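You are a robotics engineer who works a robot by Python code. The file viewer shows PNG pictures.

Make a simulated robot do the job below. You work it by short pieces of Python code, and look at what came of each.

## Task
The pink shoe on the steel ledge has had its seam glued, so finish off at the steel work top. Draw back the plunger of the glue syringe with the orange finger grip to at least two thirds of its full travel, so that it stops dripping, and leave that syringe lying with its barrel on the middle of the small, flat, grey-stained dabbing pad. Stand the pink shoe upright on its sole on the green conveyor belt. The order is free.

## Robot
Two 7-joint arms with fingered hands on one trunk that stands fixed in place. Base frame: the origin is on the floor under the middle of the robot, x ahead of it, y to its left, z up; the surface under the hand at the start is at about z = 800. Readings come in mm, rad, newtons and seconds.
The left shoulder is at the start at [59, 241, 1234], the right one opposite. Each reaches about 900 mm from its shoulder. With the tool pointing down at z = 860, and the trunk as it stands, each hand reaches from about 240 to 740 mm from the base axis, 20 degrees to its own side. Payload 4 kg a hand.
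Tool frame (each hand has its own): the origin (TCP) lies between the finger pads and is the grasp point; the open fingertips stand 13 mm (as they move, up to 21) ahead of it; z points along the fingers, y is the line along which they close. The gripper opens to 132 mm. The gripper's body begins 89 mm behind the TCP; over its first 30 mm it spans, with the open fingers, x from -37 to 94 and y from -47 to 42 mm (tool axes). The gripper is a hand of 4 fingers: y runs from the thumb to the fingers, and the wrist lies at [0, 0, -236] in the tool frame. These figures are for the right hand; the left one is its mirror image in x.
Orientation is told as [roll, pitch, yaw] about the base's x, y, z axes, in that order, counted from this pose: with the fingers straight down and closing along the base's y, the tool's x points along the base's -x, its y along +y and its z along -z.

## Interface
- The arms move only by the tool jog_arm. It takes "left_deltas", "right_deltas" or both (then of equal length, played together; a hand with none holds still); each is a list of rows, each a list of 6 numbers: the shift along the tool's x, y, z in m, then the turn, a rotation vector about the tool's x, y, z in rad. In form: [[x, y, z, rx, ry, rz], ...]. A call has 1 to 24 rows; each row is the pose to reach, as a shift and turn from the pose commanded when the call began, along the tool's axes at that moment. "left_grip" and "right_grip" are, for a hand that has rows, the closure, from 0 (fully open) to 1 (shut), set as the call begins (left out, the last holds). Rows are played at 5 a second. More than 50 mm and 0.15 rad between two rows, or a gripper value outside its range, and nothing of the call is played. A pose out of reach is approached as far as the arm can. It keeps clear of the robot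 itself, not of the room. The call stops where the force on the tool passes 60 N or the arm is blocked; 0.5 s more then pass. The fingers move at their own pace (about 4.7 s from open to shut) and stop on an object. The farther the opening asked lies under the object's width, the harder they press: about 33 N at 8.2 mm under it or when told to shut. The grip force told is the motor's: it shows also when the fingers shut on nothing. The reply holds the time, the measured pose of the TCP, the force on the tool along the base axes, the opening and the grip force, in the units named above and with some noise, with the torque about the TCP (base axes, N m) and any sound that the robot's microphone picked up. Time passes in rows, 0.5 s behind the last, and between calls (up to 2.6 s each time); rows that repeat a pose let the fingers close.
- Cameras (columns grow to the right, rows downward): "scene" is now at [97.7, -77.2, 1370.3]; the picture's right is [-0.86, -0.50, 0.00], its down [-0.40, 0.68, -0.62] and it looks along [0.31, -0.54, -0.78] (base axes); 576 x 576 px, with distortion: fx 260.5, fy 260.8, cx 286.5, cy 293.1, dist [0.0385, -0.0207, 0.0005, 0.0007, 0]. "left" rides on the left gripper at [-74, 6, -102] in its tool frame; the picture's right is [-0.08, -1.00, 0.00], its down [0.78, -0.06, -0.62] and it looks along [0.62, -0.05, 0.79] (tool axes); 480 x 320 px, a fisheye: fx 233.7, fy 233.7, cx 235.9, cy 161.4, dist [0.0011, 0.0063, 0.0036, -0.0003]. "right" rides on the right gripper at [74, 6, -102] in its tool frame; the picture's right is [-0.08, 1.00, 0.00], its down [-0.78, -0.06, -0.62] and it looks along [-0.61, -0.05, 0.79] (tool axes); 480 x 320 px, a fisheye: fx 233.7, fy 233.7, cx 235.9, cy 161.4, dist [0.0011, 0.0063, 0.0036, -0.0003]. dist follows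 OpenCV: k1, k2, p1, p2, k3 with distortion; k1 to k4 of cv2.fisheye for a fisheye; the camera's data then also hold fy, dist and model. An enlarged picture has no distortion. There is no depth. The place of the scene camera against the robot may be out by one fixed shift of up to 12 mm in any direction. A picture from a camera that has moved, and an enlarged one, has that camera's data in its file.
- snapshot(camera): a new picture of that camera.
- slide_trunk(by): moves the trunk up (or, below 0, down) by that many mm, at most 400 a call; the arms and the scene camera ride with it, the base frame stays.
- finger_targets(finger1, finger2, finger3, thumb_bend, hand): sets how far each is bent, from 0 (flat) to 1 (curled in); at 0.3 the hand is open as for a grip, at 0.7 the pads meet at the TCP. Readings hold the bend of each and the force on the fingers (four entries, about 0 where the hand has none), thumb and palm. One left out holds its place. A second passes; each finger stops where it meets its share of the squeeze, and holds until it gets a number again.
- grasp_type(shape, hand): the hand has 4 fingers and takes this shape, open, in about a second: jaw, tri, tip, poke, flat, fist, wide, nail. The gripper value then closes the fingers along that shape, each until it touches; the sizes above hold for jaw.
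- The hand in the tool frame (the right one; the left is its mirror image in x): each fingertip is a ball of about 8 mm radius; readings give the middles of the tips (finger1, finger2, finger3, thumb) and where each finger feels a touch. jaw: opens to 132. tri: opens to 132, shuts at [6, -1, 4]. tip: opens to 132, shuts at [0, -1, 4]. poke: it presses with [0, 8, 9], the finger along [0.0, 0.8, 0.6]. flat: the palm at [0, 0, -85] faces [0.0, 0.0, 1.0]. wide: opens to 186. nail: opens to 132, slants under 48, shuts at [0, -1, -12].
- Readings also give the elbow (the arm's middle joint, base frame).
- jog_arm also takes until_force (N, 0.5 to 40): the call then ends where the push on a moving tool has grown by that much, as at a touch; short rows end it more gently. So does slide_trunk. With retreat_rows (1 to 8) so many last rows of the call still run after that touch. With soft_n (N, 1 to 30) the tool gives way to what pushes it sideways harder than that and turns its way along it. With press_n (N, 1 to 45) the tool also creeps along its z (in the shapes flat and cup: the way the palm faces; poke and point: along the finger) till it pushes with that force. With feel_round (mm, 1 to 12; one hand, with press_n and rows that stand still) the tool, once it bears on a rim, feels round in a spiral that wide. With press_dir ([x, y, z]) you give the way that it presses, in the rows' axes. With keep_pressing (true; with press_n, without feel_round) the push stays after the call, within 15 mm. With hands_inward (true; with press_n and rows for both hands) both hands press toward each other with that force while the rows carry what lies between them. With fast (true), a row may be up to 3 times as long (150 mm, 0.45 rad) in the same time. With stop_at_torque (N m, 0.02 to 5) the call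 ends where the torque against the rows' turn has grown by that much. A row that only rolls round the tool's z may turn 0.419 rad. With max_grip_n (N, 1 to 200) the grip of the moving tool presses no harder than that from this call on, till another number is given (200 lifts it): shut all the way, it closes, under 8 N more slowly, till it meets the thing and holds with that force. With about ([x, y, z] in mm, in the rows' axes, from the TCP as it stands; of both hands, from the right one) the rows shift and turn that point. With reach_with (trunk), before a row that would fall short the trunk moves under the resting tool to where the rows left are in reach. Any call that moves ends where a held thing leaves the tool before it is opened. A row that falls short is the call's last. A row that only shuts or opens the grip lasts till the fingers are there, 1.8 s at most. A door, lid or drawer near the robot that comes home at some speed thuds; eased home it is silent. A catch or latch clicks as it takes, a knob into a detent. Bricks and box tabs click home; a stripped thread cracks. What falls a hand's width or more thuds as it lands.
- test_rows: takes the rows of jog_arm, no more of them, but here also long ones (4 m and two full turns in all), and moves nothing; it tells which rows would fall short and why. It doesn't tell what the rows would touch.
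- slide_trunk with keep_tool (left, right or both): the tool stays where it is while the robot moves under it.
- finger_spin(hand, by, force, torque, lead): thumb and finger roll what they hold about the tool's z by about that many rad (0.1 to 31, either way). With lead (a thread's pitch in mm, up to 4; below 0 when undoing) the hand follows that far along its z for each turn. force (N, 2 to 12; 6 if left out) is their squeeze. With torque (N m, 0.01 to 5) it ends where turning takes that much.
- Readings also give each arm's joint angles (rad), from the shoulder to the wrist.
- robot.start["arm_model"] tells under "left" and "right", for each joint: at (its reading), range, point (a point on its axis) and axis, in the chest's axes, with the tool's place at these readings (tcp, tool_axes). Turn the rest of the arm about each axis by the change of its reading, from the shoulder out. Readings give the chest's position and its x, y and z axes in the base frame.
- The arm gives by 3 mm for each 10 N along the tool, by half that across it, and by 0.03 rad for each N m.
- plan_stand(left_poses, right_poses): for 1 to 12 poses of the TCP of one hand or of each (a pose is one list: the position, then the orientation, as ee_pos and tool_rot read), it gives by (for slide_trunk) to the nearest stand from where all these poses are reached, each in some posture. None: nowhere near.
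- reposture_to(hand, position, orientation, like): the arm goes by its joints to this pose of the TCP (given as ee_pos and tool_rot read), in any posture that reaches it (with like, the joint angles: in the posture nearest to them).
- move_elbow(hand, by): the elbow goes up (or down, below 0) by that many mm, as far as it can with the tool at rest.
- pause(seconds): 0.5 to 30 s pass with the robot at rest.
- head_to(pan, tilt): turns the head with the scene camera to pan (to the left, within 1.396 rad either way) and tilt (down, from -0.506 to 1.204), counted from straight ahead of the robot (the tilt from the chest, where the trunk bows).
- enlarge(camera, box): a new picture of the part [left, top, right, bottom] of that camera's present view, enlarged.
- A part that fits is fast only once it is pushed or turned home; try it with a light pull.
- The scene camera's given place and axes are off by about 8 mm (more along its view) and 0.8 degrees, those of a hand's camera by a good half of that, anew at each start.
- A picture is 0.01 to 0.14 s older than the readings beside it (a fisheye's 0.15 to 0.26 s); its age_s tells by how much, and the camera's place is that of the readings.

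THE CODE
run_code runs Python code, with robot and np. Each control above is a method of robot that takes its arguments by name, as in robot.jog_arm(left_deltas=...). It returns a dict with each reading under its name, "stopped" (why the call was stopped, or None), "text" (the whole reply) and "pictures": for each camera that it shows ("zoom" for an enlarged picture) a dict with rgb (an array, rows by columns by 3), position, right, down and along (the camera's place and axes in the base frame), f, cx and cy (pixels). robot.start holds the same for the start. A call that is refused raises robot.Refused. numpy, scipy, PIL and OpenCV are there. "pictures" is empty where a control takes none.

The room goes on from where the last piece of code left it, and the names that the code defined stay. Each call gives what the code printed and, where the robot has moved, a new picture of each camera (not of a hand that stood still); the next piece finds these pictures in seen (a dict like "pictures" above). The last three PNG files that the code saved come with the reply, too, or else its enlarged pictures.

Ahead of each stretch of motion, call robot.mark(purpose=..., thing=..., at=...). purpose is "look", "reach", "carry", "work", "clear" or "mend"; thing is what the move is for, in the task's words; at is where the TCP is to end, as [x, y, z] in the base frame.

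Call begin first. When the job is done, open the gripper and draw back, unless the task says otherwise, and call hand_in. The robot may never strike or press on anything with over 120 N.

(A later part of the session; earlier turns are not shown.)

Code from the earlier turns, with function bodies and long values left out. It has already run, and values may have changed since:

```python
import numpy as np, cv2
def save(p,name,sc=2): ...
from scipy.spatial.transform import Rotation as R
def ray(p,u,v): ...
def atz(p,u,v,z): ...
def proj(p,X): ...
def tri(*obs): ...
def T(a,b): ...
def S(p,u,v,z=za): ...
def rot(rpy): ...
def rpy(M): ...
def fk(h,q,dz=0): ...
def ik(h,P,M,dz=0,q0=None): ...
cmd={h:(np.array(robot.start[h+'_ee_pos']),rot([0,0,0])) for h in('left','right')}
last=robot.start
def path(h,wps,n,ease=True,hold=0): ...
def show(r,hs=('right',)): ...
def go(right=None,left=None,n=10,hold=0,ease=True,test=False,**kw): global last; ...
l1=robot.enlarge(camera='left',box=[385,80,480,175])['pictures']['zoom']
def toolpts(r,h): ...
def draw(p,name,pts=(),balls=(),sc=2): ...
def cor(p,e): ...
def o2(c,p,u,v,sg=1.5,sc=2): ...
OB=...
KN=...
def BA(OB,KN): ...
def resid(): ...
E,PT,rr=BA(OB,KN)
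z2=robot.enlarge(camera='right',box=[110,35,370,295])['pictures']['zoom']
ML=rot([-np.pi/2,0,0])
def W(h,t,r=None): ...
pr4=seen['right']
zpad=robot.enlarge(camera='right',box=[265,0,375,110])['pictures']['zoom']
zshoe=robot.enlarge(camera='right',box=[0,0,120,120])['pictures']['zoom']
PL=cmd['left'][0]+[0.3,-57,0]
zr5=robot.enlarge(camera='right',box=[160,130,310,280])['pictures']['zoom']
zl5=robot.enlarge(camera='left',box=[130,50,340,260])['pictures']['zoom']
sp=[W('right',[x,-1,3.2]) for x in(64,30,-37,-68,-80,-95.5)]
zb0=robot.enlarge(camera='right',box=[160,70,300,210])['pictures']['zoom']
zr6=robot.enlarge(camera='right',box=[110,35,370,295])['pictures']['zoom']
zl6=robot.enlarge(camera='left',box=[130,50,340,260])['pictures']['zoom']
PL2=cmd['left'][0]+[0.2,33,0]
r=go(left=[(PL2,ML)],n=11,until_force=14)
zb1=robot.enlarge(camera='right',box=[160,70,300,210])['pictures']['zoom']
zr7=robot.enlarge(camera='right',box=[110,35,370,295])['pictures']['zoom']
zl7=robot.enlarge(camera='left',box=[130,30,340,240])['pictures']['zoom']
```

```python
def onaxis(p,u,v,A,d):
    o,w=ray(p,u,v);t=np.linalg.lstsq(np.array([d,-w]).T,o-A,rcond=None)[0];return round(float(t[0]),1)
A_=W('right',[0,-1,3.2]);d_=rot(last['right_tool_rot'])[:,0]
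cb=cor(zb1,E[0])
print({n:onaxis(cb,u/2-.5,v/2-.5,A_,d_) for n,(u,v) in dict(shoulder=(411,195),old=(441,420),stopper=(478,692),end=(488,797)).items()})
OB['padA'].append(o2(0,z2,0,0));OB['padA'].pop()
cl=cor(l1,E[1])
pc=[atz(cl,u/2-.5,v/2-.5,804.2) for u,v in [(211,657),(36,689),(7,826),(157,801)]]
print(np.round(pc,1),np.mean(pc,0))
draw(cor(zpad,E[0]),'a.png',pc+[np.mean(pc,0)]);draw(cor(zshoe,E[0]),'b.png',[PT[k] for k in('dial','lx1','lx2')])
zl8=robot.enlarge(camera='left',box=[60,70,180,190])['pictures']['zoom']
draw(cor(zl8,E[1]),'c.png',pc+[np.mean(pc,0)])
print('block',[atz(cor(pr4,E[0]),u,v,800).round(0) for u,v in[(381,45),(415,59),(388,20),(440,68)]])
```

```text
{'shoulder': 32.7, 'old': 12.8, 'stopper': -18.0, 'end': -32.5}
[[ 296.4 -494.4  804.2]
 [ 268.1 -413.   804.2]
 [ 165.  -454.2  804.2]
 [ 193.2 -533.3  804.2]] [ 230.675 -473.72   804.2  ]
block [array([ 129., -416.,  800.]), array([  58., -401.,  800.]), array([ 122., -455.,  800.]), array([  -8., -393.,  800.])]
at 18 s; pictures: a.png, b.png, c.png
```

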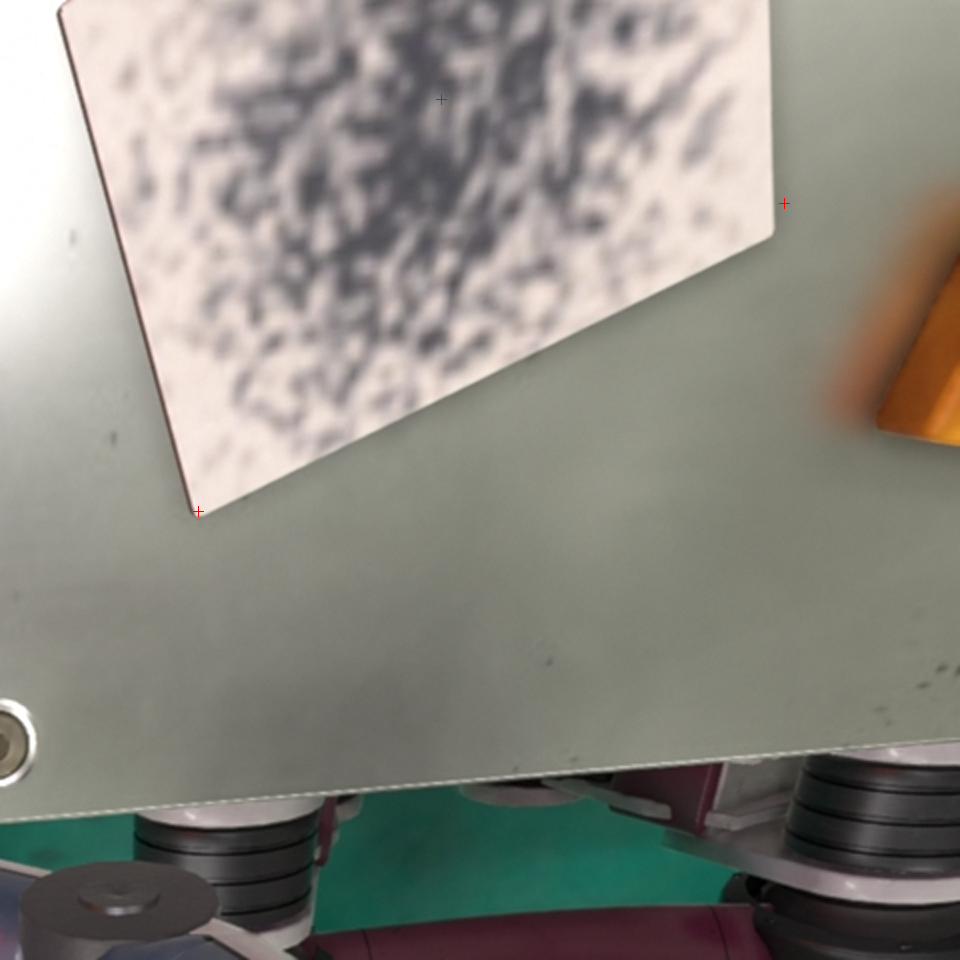

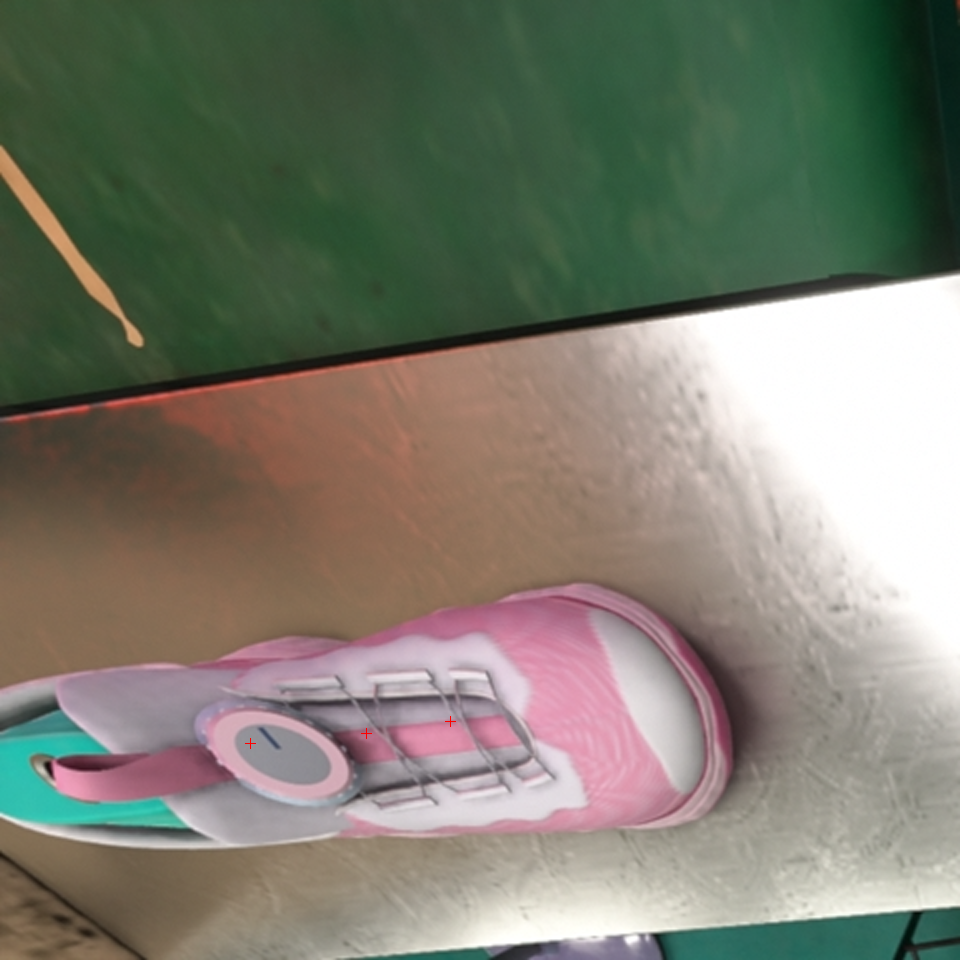

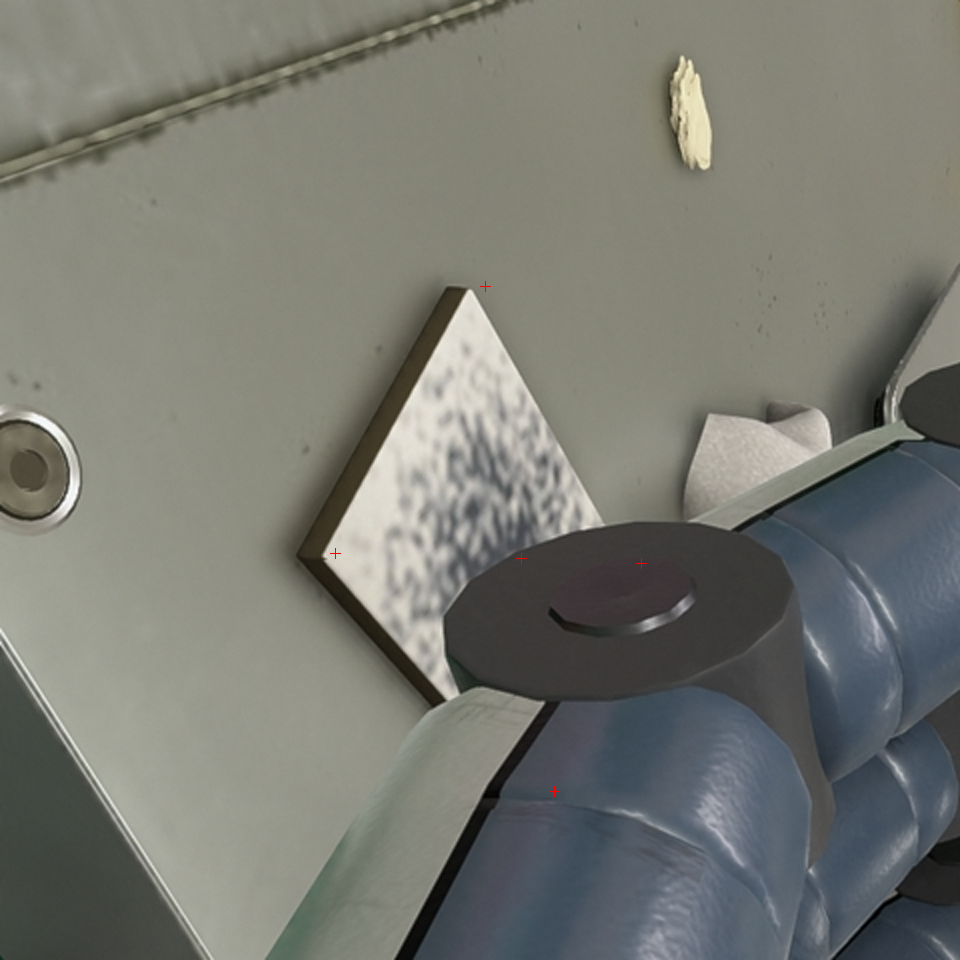

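```python
OB['padA']+=[o2(0,zpad,66,10,3),o2(1,zl8,470,290,3)]
OB['padB']+=[o2(0,zpad,200,517,3),o2(1,zl8,322,557,3)]
OB['padC']=[o2(0,zpad,774,234,3),o2(1,l1,7,826,1.5)]
OB['screw2']+=[o2(1,zl8,28,469,3),o2(0,zr7,527,191,2)]
OB['screw']+=[o2(0,zr7,358,208,2)]
OB['dial']+=[o2(0,zshoe,283,757,3)];OB['lx1']+=[o2(0,zshoe,466,735,3)];OB['lx2']+=[o2(0,zshoe,388,745,3)];OB['y1']+=[o2(0,zshoe,140,345,3)]
E,PT,rr=BA(OB,KN)
print(E);print(np.sqrt(np.mean(rr.fun**2)),rr.fun[-16:].round(1))
for n in PT: print(n,PT[n].round(1))
resid()
PADC=(PT['padA']+PT['padC'])/2;print(PADC)
```

```text
[[ 4.175  2.432 -7.245 -0.002 -0.001  0.01 ]
 [ 1.211 -1.281  2.98   0.001  0.    -0.002]
 [12.077  1.557 -7.079 -0.004  0.     0.   ]]
0.6411594464595848 [-2.7 -0.  -2.3 -0.1 -2.  -0.   0.8  1.2  2.  -0.9  0.5 -0.1  0.2 -0.4
 -0.6 -0.5]
tip [ 330.8 -523.8  814.8]
cone [ 352.5 -506.4  808.6]
sh [ 355.3 -502.7  821.2]
end [ 407.4 -460.2  816.9]
knob [ 447.4 -427.   815.6]
fb1 [ 396.3 -442.8  797.8]
fb2 [ 422.5 -474.9  798.8]
screw [ 385.9 -368.6  800.1]
padA [ 296.4 -492.5  805. ]
padB [ 267.5 -413.   804.8]
screw2 [ 309.8 -369.4  799.4]
ledge [ 349.2 -580.1  799.4]
dial [ 607.9 -465.3  907.8]
hole [ 668.5 -466.7  922.5]
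htab [ 739.4 -466.2  925.7]
ttab [ 631.4 -466.   945.2]
lx1 [ 571.2 -466.2  873.2]
lx2 [ 599.  -465.2  879.9]
y1 [ 683.7 -596.5  785.3]
y2 [1005.2 -599.1  782. ]
lc [ 992.7 -584.7  789.7]
padC [ 166.6 -451.   807.2]
tip [[0.1, 0.6], [0.2, 0.1], [0.2, -0.8], [-0.9, 0.2]]
cone [[0.7, 1.1], [0.1, -1.4]]
sh [[0.1, 0.8], [0.4, -0.6]]
end [[-0.3, 0.4], [0.5, -0.1]]
knob [[-0.6, 0.5], [-0.3, 0.2], [0.4, 0.2]]
fb1 [[0.1, -0.3], [-0.4, 0.3]]
fb2 [[0.2, -0.2], [-0.3, 0.0]]
screw [[-0.3, -0.2], [0.4, -0.4], [0.2, -0.2], [2.3, 3.5]]
padA [[-0.5, -0.7], [0.1, -0.4], [0.7, 0.2], [-0.0, 1.5], [-0.9, -1.4], [0.3, -0.4]]
padB [[0.3, 0.0], [-0.2, -0.2], [-0.3, 1.2], [0.2, 0.5]]
screw2 [[0.0, 0.9], [-0.3, 0.5], [-0.6, -0.5], [0.6, -0.2], [2.0, 3.1]]
ledge [[0.6, 0.5], [-1.4, 0.6], [-1.1, -0.7]]
dial [[0.2, 1.4], [0.5, -0.3], [-3.2, -1.2]]
hole [[0.1, 0.2], [-0.0, 0.1]]
htab [[-0.2, -0.7], [0.1, -0.3]]
ttab [[-0.2, -0.6], [0.1, -0.3]]
lx1 [[0.4, 1.1], [0.2, 0.4], [0.0, -1.9]]
lx2 [[0.2, 0.8], [0.3, 0.0], [-1.0, -0.9]]
y1 [[-0.0, 2.4], [1.1, -0.5], [-3.0, -1.7]]
y2 [[-0.2, -0.9], [0.1, -0.5]]
lc [[-0.2, -1.0], [0.1, -0.5]]
padC [[-0.3, -0.1], [-0.1, 0.3]]
[ 231.507 -471.747  806.094]
at 18 s; pictures: none, as the robot has not moved
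```

```python
robot.mark(purpose='clear',thing='plunger of the glue syringe',at=[355,-150,1000])
r=go(left=[cmd['left']],n=1,left_grip=0.62)
zb2=robot.enlarge(camera='right',box=[160,70,300,210])['pictures']['zoom']
save(zb2,'c.png')
MP=rot([0,0.078,0.40]);PP=np.array([PADC[0]+0.5,PADC[1]+1,825.3])
PRc=cmd['right'][0]
wr=[(PRc+[-8,-30,-3],rot([0,0,np.pi/2-0.04])),(PP+[12,5,85],rot([0,0.07,0.52])),(PP+[0,0,30],MP)]
wl=[(cmd['left'][0]+[0,130,0],ML)]
go(right=wr,left=wl,n=16,test=True)
a=np.array(path('right',wr,16));b=np.array(path('left',wl,16))
for x,y in zip(a,b):
    M=cmd['right'][1]@R.from_rotvec(x[3:]).as_matrix();k=cmd['right'][0]+cmd['right'][1]@x[:3]*1000+M@[-128,0,3]
    print(k.round(0),(cmd['left'][0]+ML@y[:3]*1000).round(0))
```

```text
t 19.1 stopped None
{'ee_pos': [347.4, -279.2, 996.7], 'tool_rot': [-1.568, -0.004, 0.003], 'force': [0.1, 0.2, 0.0], 'mean force': [-0.05, -0.76, 0.25], 'ft_torque': [-0.01, 0.02, 0.01], 'width': 49.8, 'finger_force': 0.2, 'shape': 'jaw', 'bend': [0.55, 0.55, 0.55, 0.55], 'finger forces': [0.0, 0.0, 0.1, 0.1, 0.1, 0.0], 'fingertips': [[-23.4, 32.5, 4.7], [0.0, 33.2, 5.5], [23.3, 33.4, 5.4], [0.1, -34.4, 2.4]], 'joint angles': [0.913, 0.183, 1.574, 1.756, 0.476, 0.005, 0.398], 'elbow': [325.0, 272.9, 1014.8]}
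{"left joints allow a turn about the tool's z of": [6.283, -4.887], 'trunk travel left (down, up)': [-246.0, 105.0], 'chest position': [39.3, 0.0, 1235.3]}
every row is in reach
left fingertips at the last pose, as now bent (base frame): [[371.0, -154.0, 965.0], [348.0, -154.0, 964.0], [325.0, -154.0, 964.0], [347.0, -152.0, 1031.0]]
right fingertips at the last pose, as now bent (base frame): [[205.0, -467.0, 853.0], [227.0, -458.0, 851.0], [248.0, -449.0, 849.0], [238.0, -484.0, 853.0]]
[ 344. -275.  996.] [ 346. -275.  996.]
[ 342. -291.  994.] [ 346. -269.  996.]
[ 345. -298.  991.] [ 346. -262.  996.]
[ 348. -306.  987.] [ 346. -254.  996.]
[ 351. -315.  981.] [ 346. -245.  996.]
[ 353. -325.  974.] [ 346. -235.  996.]
[ 355. -335.  966.] [ 346. -224.  996.]
[ 356. -346.  957.] [ 346. -214.  996.]
[ 356. -358.  946.] [ 346. -203.  996.]
[ 356. -370.  934.] [ 346. -192.  996.]
[ 356. -382.  921.] [ 346. -182.  996.]
[ 355. -394.  907.] [ 346. -173.  996.]
[ 354. -405.  894.] [ 346. -165.  996.]
[ 352. -412.  874.] [ 346. -158.  996.]
[ 350. -417.  855.] [ 346. -152.  996.]
[ 349. -421.  842.] [ 346. -148.  996.]
at 19 s; pictures: scene, left, c.png
```

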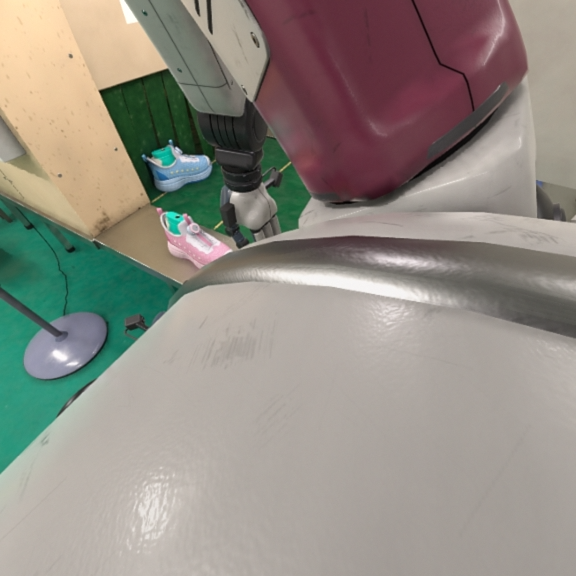

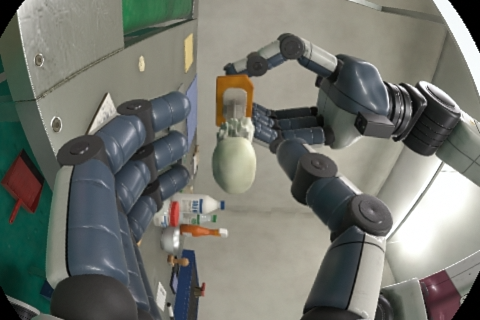

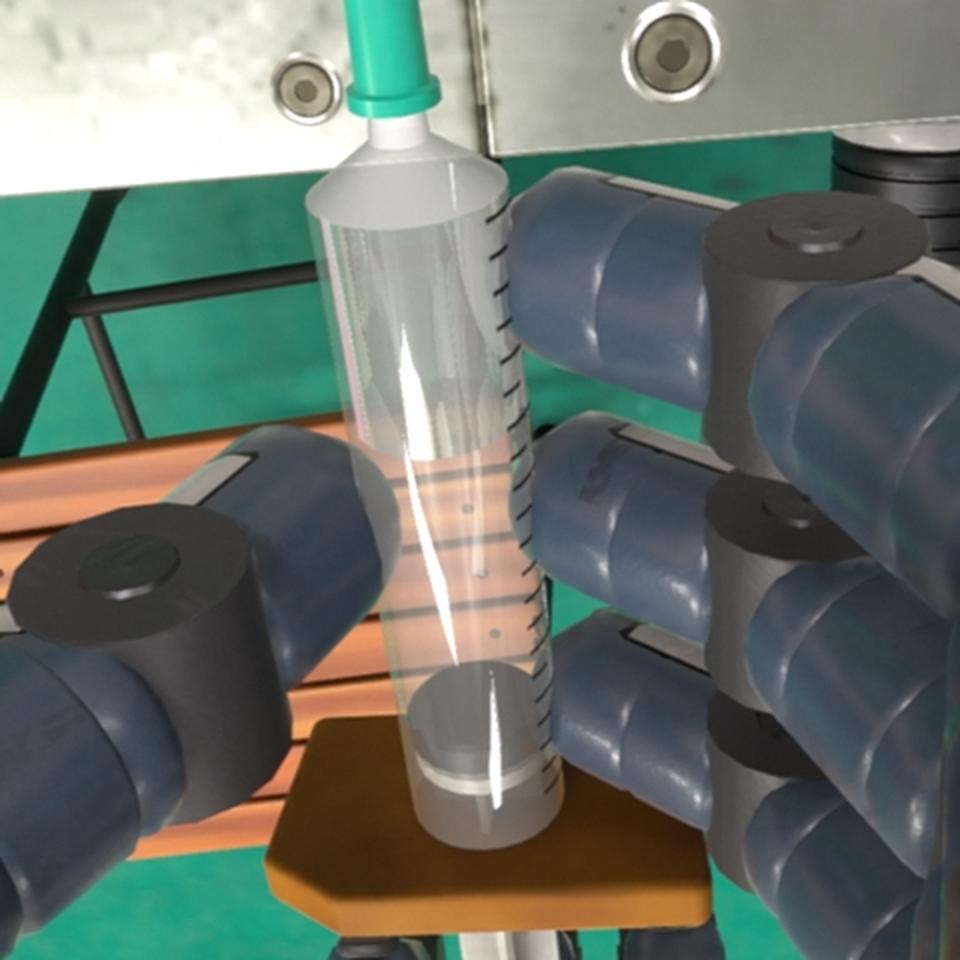

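```python
robot.mark(purpose='carry',thing='glue syringe with the orange finger grip',at=PP.tolist())
r=go(right=wr,left=wl,n=16)
z9=robot.enlarge(camera='right',box=[110,10,370,270])['pictures']['zoom']
u=proj(cor(r['pictures']['left'],E[1]),PADC);print(u)
zl9=robot.enlarge(camera='left',box=[int(u[0])-55,int(u[1])-75,int(u[0])+55,int(u[1])+35])['pictures']['zoom']
pcs=[PT['padA'],PT['padB'],PT['padC'],PT['padA']+PT['padC']-PT['padB'],PADC]
draw(cor(z9,E[0]),'a.png',pcs);draw(cor(zl9,E[1]),'b.png',pcs)
```

```text
t 22.8 stopped None
{'ee_pos': [231.1, -470.5, 856.5], 'tool_rot': [0.001, 0.082, 0.398], 'force': [0.7, -0.4, 0.2], 'ft_torque': [-0.02, 0.01, -0.02], 'width': 11.2, 'finger_force': 25.5, 'shape': 'jaw', 'bend': [0.68, 0.68, 0.68, 0.66], 'finger forces': [7.4, 7.7, 7.5, 0.0, 23.1, 0.0], 'fingertips': [[22.7, 12.4, 5.5], [0.9, 11.6, 5.0], [-23.5, 11.9, 4.4], [0.1, -16.9, 2.6]], 'touch': [[22.1, 6.1, 4.3], [0.2, 6.6, 4.6], [-23.3, 6.8, 4.1], [-0.3, -8.7, 3.7]], 'joint angles': [2.175, 0.353, -0.677, 2.302, -1.253, 0.339, -1.407], 'elbow': [338.4, -375.4, 1382.7]}
{'ee_pos': [345.5, -149.2, 996.7], 'tool_rot': [-1.568, -0.004, 0.003], 'force': [0.1, -0.1, -0.4], 'ft_torque': [0.01, 0.01, -0.02], 'width': 50.3, 'finger_force': 0.0, 'shape': 'jaw', 'bend': [0.55, 0.55, 0.55, 0.55], 'finger forces': [0.0, 0.0, 0.1, 0.0, 0.1, 0.0], 'fingertips': [[-23.1, 32.7, 5.6], [0.0, 33.2, 5.5], [23.3, 33.4, 5.4], [0.3, -34.4, 2.8]], 'joint angles': [0.974, 0.562, 1.504, 2.019, 0.485, -0.124, 0.419], 'elbow': [304.5, 397.6, 1053.0]}
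{"left joints allow a turn about the tool's z of": [5.061, -3.316], "right joints allow a turn about the tool's z of": [6.283, -1.92], 'trunk travel left (down, up)': [-246.0, 105.0], 'chest position': [38.9, -0.3, 1235.7]}
Traceback (most recent call last):
  File "code25", line 5, in <module>
    u=proj(cor(r['pictures']['left'],E[1]),PADC);print(u)
               ~~~~~~~~~~~~~^^^^^^^^
KeyError: 'left'
at 23 s; pictures: scene, right, left, 070_zoom.png
```

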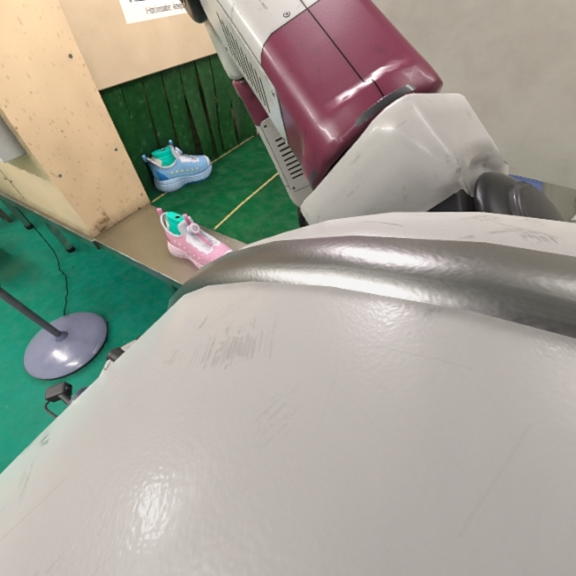

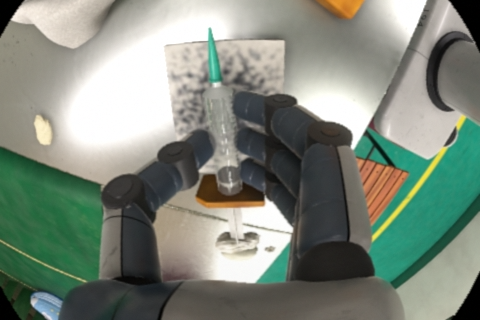

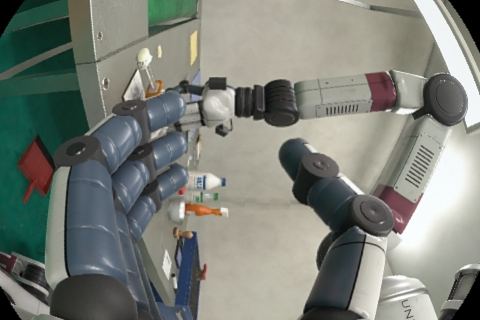

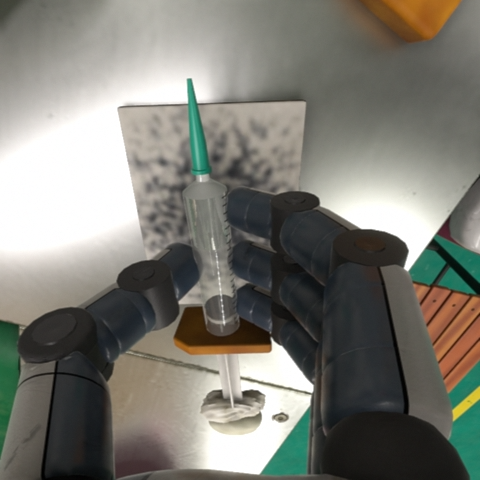

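```python
pcs=[PT['padA'],PT['padB'],PT['padC'],PT['padA']+PT['padC']-PT['padB'],PADC]
c9=cor(z9,E[0])
print(np.round(pcs,1));print(atz(c9,119,107,805.5),atz(c9,305,101,805.5))
draw(c9,'a.png',pcs)
zl9=robot.enlarge(camera='left',box=[105,35,195,125])['pictures']['zoom']
draw(cor(zl9,E[1]),'b.png',pcs)
```

```text
[[ 296.4 -492.5  805. ]
 [ 267.5 -413.   804.8]
 [ 166.6 -451.   807.2]
 [ 195.5 -530.5  807.4]
 [ 231.5 -471.7  806.1]]
[ 193.958 -530.806  805.5  ] [ 166.245 -452.485  805.5  ]
at 23 s; pictures: a.png, b.png
```

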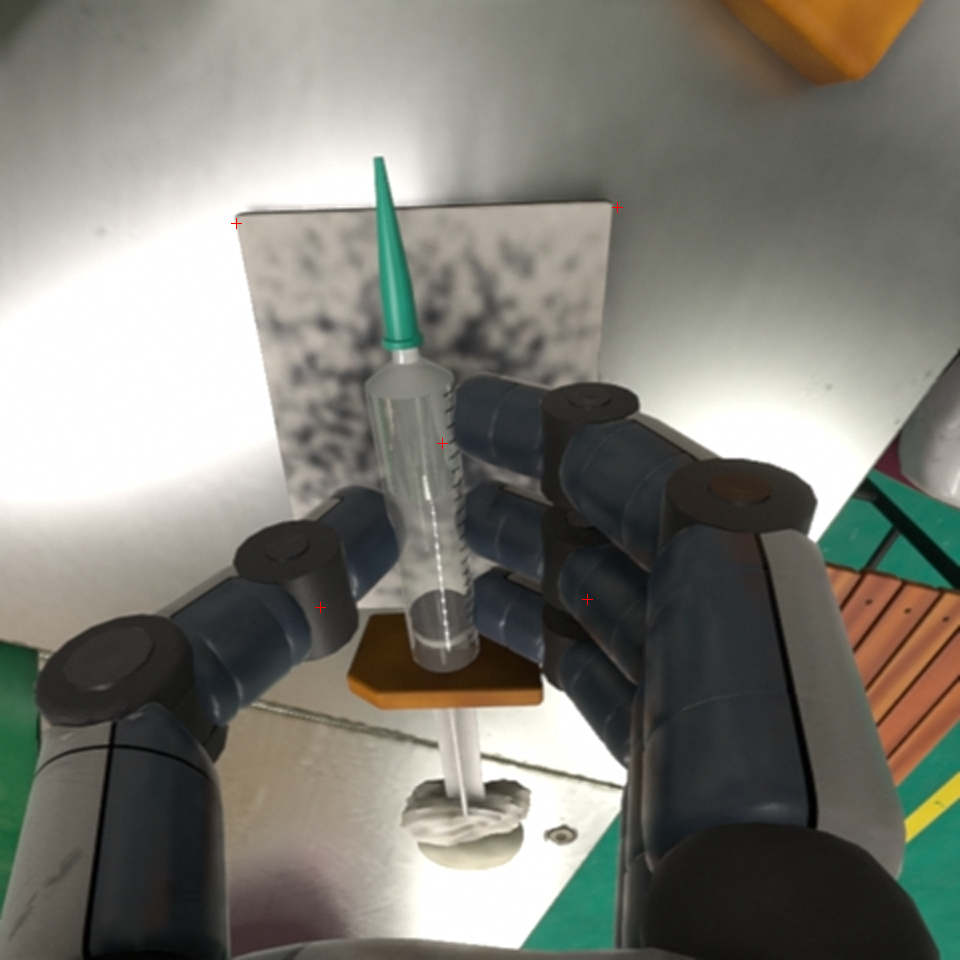

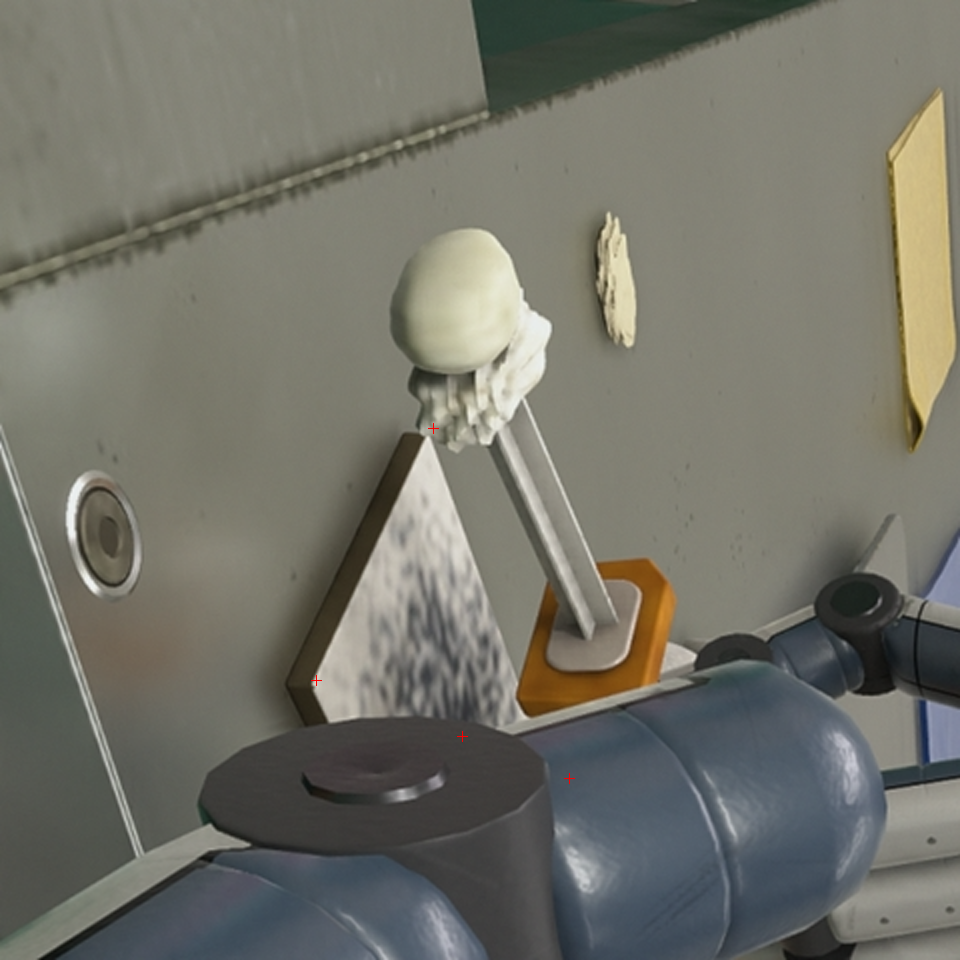

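```python
PP2=np.array([230.3,-471.6,821.5])
robot.mark(purpose='carry',thing='glue syringe with the orange finger grip',at=PP2.tolist())
r=go(right=[(PP2,MP)],n=12,until_force=2.0)
z10=robot.enlarge(camera='right',box=[110,10,370,270])['pictures']['zoom']
zl10=robot.enlarge(camera='left',box=[105,35,195,125])['pictures']['zoom']
draw(cor(z10,E[0]),'a.png',pcs);draw(cor(zl10,E[1]),'b.png',pcs)
```

```text
t 25.7 stopped stopped in row 12 (right hand): the force on the tool changed by as much as was asked; the commanded pose now lies on the row's line, as far along as the tool got
{'ee_pos': [230.5, -469.4, 826.2], 'tool_rot': [0.001, 0.082, 0.398], 'force': [0.3, 0.4, 1.1], 'ft_torque': [-0.02, -0.05, -0.01], 'width': 11.8, 'finger_force': 25.3, 'shape': 'jaw', 'bend': [0.68, 0.68, 0.68, 0.66], 'finger forces': [8.2, 8.2, 8.3, 0.1, 24.8, 0.0], 'fingertips': [[22.7, 12.4, 5.5], [0.9, 11.6, 5.0], [-23.5, 11.9, 4.4], [0.3, -14.5, 3.0]], 'touch': [[23.2, 6.5, 4.3], [-0.6, 6.6, 3.0], [-23.2, 7.1, 3.2], [0.1, -9.7, 2.9]], 'joint angles': [2.044, 0.344, -0.639, 2.257, -1.134, 0.412, -1.471], 'elbow': [354.3, -374.5, 1345.7]}
{"right joints allow a turn about the tool's z of": [6.283, -2.094], 'trunk travel left (down, up)': [-247.0, 104.0], 'chest position': [39.2, 0.1, 1235.6], 'stopped in row 12 (right hand)': "the force on the tool changed by as much as was asked; the commanded pose now lies on the row's line, as far along as the tool got"}
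at 26 s; pictures: scene, right, a.png, b.png
```

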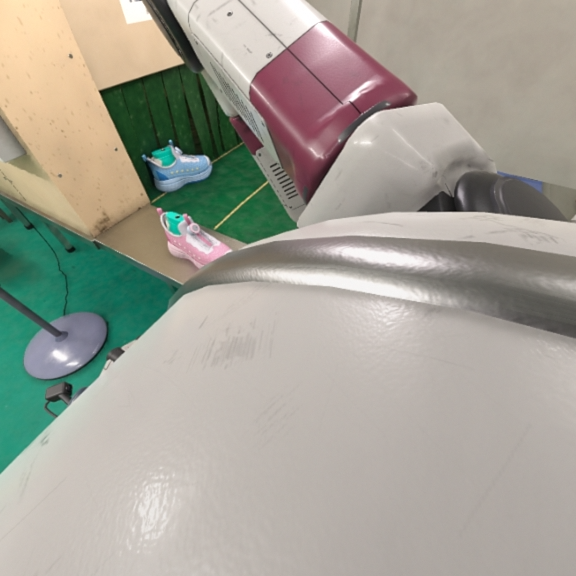

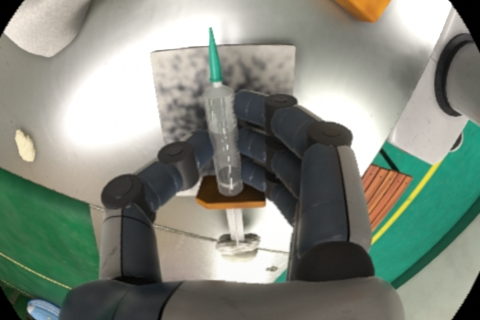

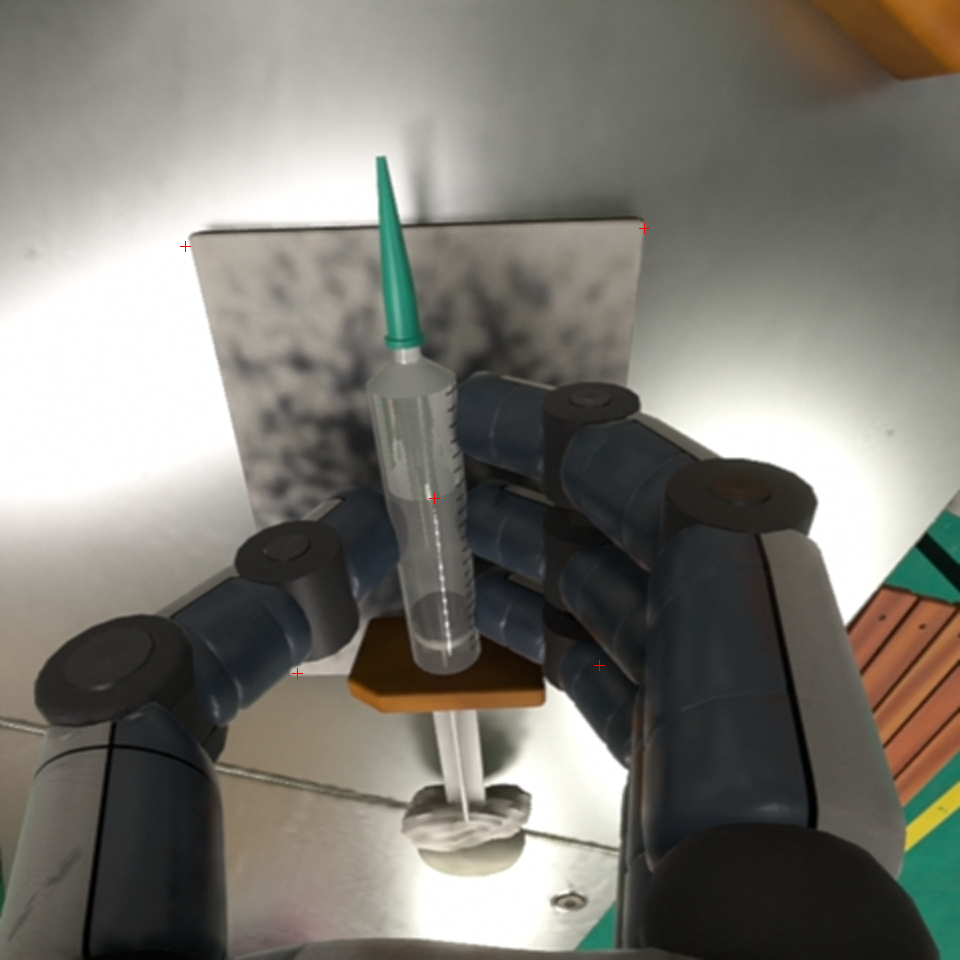

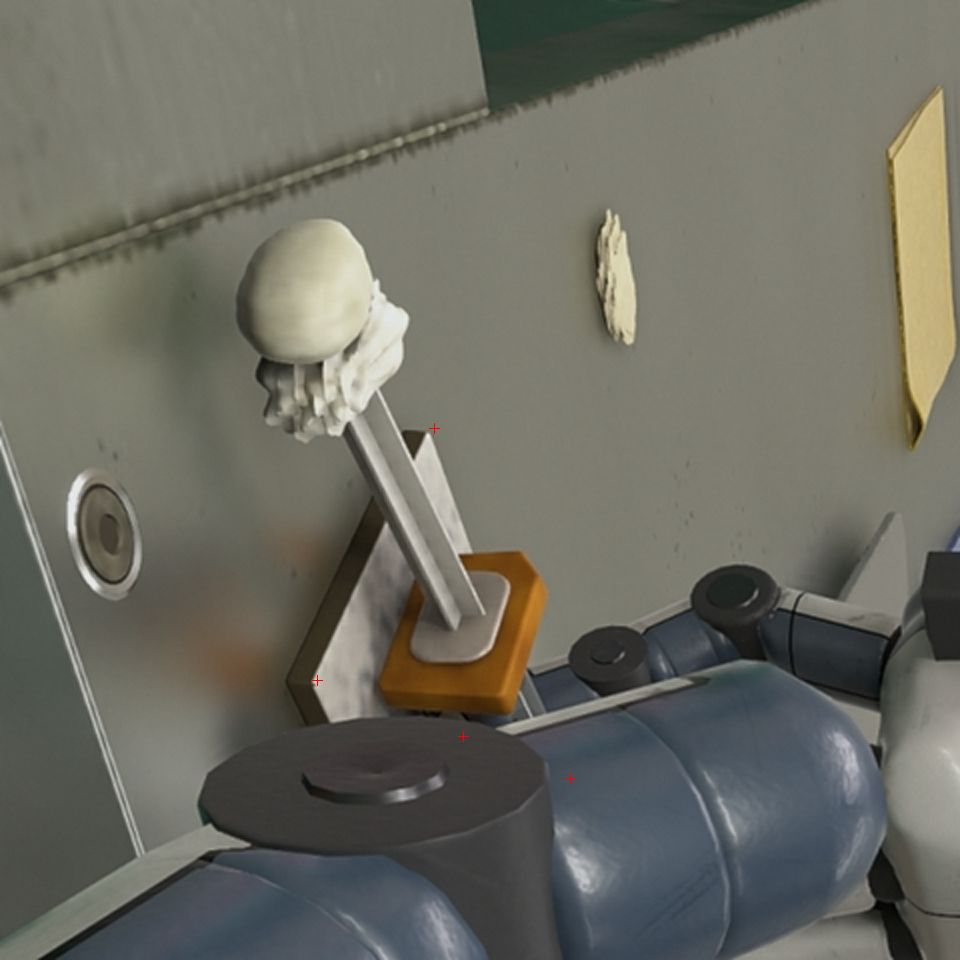

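```python
robot.mark(purpose='clear',thing='glue syringe with the orange finger grip',at=[231,-470,890])
r=go(right=[cmd['right']],n=1,right_grip=0.66)
z11=robot.enlarge(camera='right',box=[110,10,370,270])['pictures']['zoom']
zl11=robot.enlarge(camera='left',box=[105,35,195,125])['pictures']['zoom']
draw(cor(z11,E[0]),'a.png',pcs);draw(cor(zl11,E[1]),'b.png',pcs)
def tst(wps):
    P0_,M0=cmd['right']
    rows=[list(map(float,np.r_[M0.T@(np.array(p)-P0_)/1000,R.from_matrix(M0.T@m).as_rotvec()])) for p,m in wps]
    print(robot.test_rows(right_deltas=rows)['text'].split('\nright fingertips')[0])
for pit in(-0.45,-0.55):
  for pl,yw in [((560,-700),-0.3),((550,-730),-0.55),((545,-690),-0.25),((520,-745),-0.9)]:
    MS=rot([0,pit,0]);print(pit,pl,yw)
    tst([([240,-470,900],MP),([565,-466,960],MS),([617,-466,852],MS),([612,-468,900],MS),([*pl,890],rot([0,pit,yw])),([*pl,832],rot([0,pit,yw]))])
```

```text
t 27.1 stopped None
{'ee_pos': [230.4, -469.4, 826.1], 'tool_rot': [0.001, 0.082, 0.398], 'force': [0.2, 0.1, -0.6], 'mean force': [0.34, -0.01, 0.28], 'ft_torque': [0.03, 0.01, 0.05], 'width': 44.5, 'finger_force': 0.0, 'shape': 'jaw', 'bend': [0.57, 0.57, 0.56, 0.57], 'finger forces': [0.1, 0.1, 0.0, 0.0, 0.0, 0.0], 'fingertips': [[22.9, 29.0, 4.6], [0.0, 29.4, 4.3], [-22.6, 29.7, 5.5], [0.5, -31.9, 3.6]], 'joint angles': [2.044, 0.346, -0.637, 2.257, -1.136, 0.41, -1.47], 'elbow': [354.3, -374.5, 1345.7]}
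{"right joints allow a turn about the tool's z of": [6.283, -2.094], 'trunk travel left (down, up)': [-247.0, 104.0], 'chest position': [39.1, 0.0, 1235.7]}
-0.45 (560, -700) -0.3
every row is in reach
-0.45 (550, -730) -0.55
every row is in reach
-0.45 (545, -690) -0.25
every row is in reach
-0.45 (520, -745) -0.9
every row is in reach
-0.55 (560, -700) -0.3
every row is in reach
-0.55 (550, -730) -0.55
every row is in reach
-0.55 (545, -690) -0.25
every row is in reach
-0.55 (520, -745) -0.9
every row is in reach
at 27 s; pictures: scene, right, a.png, b.png
```

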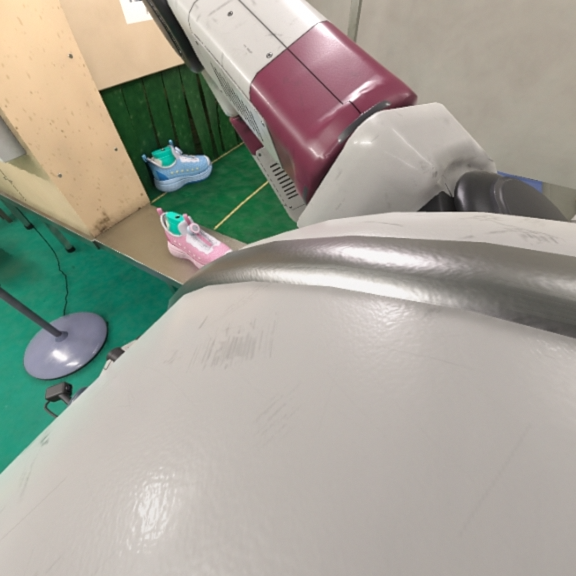

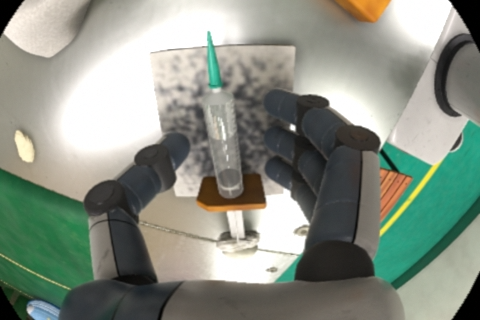

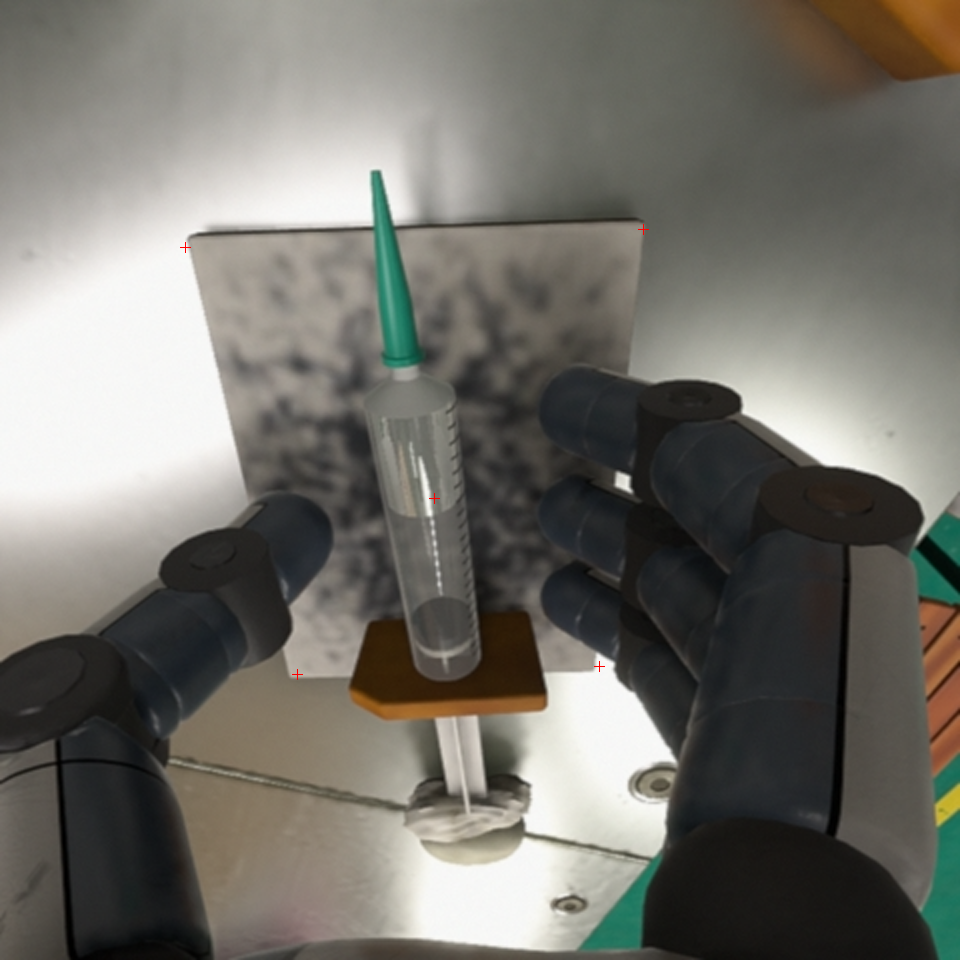

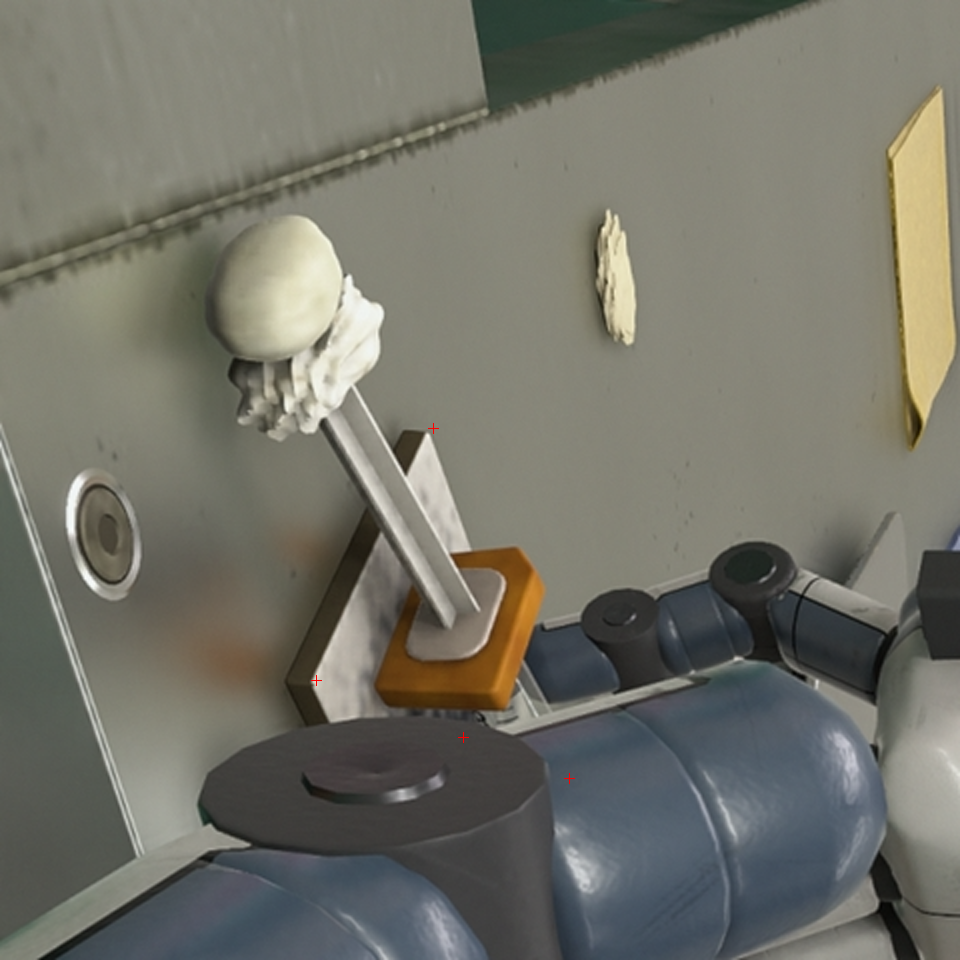

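```python
MS=rot([0,-0.5,0]);PS=np.array([617,-466,853.])
robot.mark(purpose='reach',thing='pink shoe',at=PS.tolist())
Pc=cmd['right'][0]
r=go(right=[(Pc+[4,1,55],rot([0,0.05,0.39])),([400,-467,950],rot([0,-0.25,0.18])),(PS-105*MS[:,2],MS)],n=18,right_grip=0.0)
z12=robot.enlarge(camera='right',box=[100,30,380,310])['pictures']['zoom']
zs12=robot.enlarge(camera='scene',box=[140,165,270,295])['pictures']['zoom']
gp=[PS+MS@np.array(t) for t in([23,42,5],[0,42,5],[-23,42,5],[0,-42,4])]
draw(cor(z12,E[0]),'a.png',[PT[k] for k in('dial','lx1','lx2','hole','ttab')],gp);draw(cor(zs12,E[2]),'b.png',[PT[k] for k in('dial','lx1','lx2','hole','ttab')],gp+toolpts(last,'right'))
```

```text
t 31.1 stopped None
{'ee_pos': [565.5, -466.4, 945.5], 'tool_rot': [0.002, -0.501, 0.005], 'force': [0.0, -0.1, 0.7], 'ft_torque': [0.01, 0.0, -0.01], 'width': 131.7, 'finger_force': 0.0, 'shape': 'jaw', 'bend': [0.3, 0.3, 0.3, 0.3], 'finger forces': [0.0, 0.1, 0.0, 0.1, 0.0, 0.0], 'fingertips': [[23.2, 74.0, 5.1], [-0.3, 73.9, 4.6], [-23.3, 74.0, 5.1], [0.3, -75.7, 4.6]], 'joint angles': [2.281, 0.251, -0.463, 1.791, -1.499, 0.417, -0.414], 'elbow': [332.7, -338.8, 1418.2]}
{"right joints allow a turn about the tool's z of": [3.316, -2.793], 'trunk travel left (down, up)': [-247.0, 104.0], 'chest position': [39.1, 0.0, 1235.6]}
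at 31 s; pictures: scene, right, a.png, b.png
```

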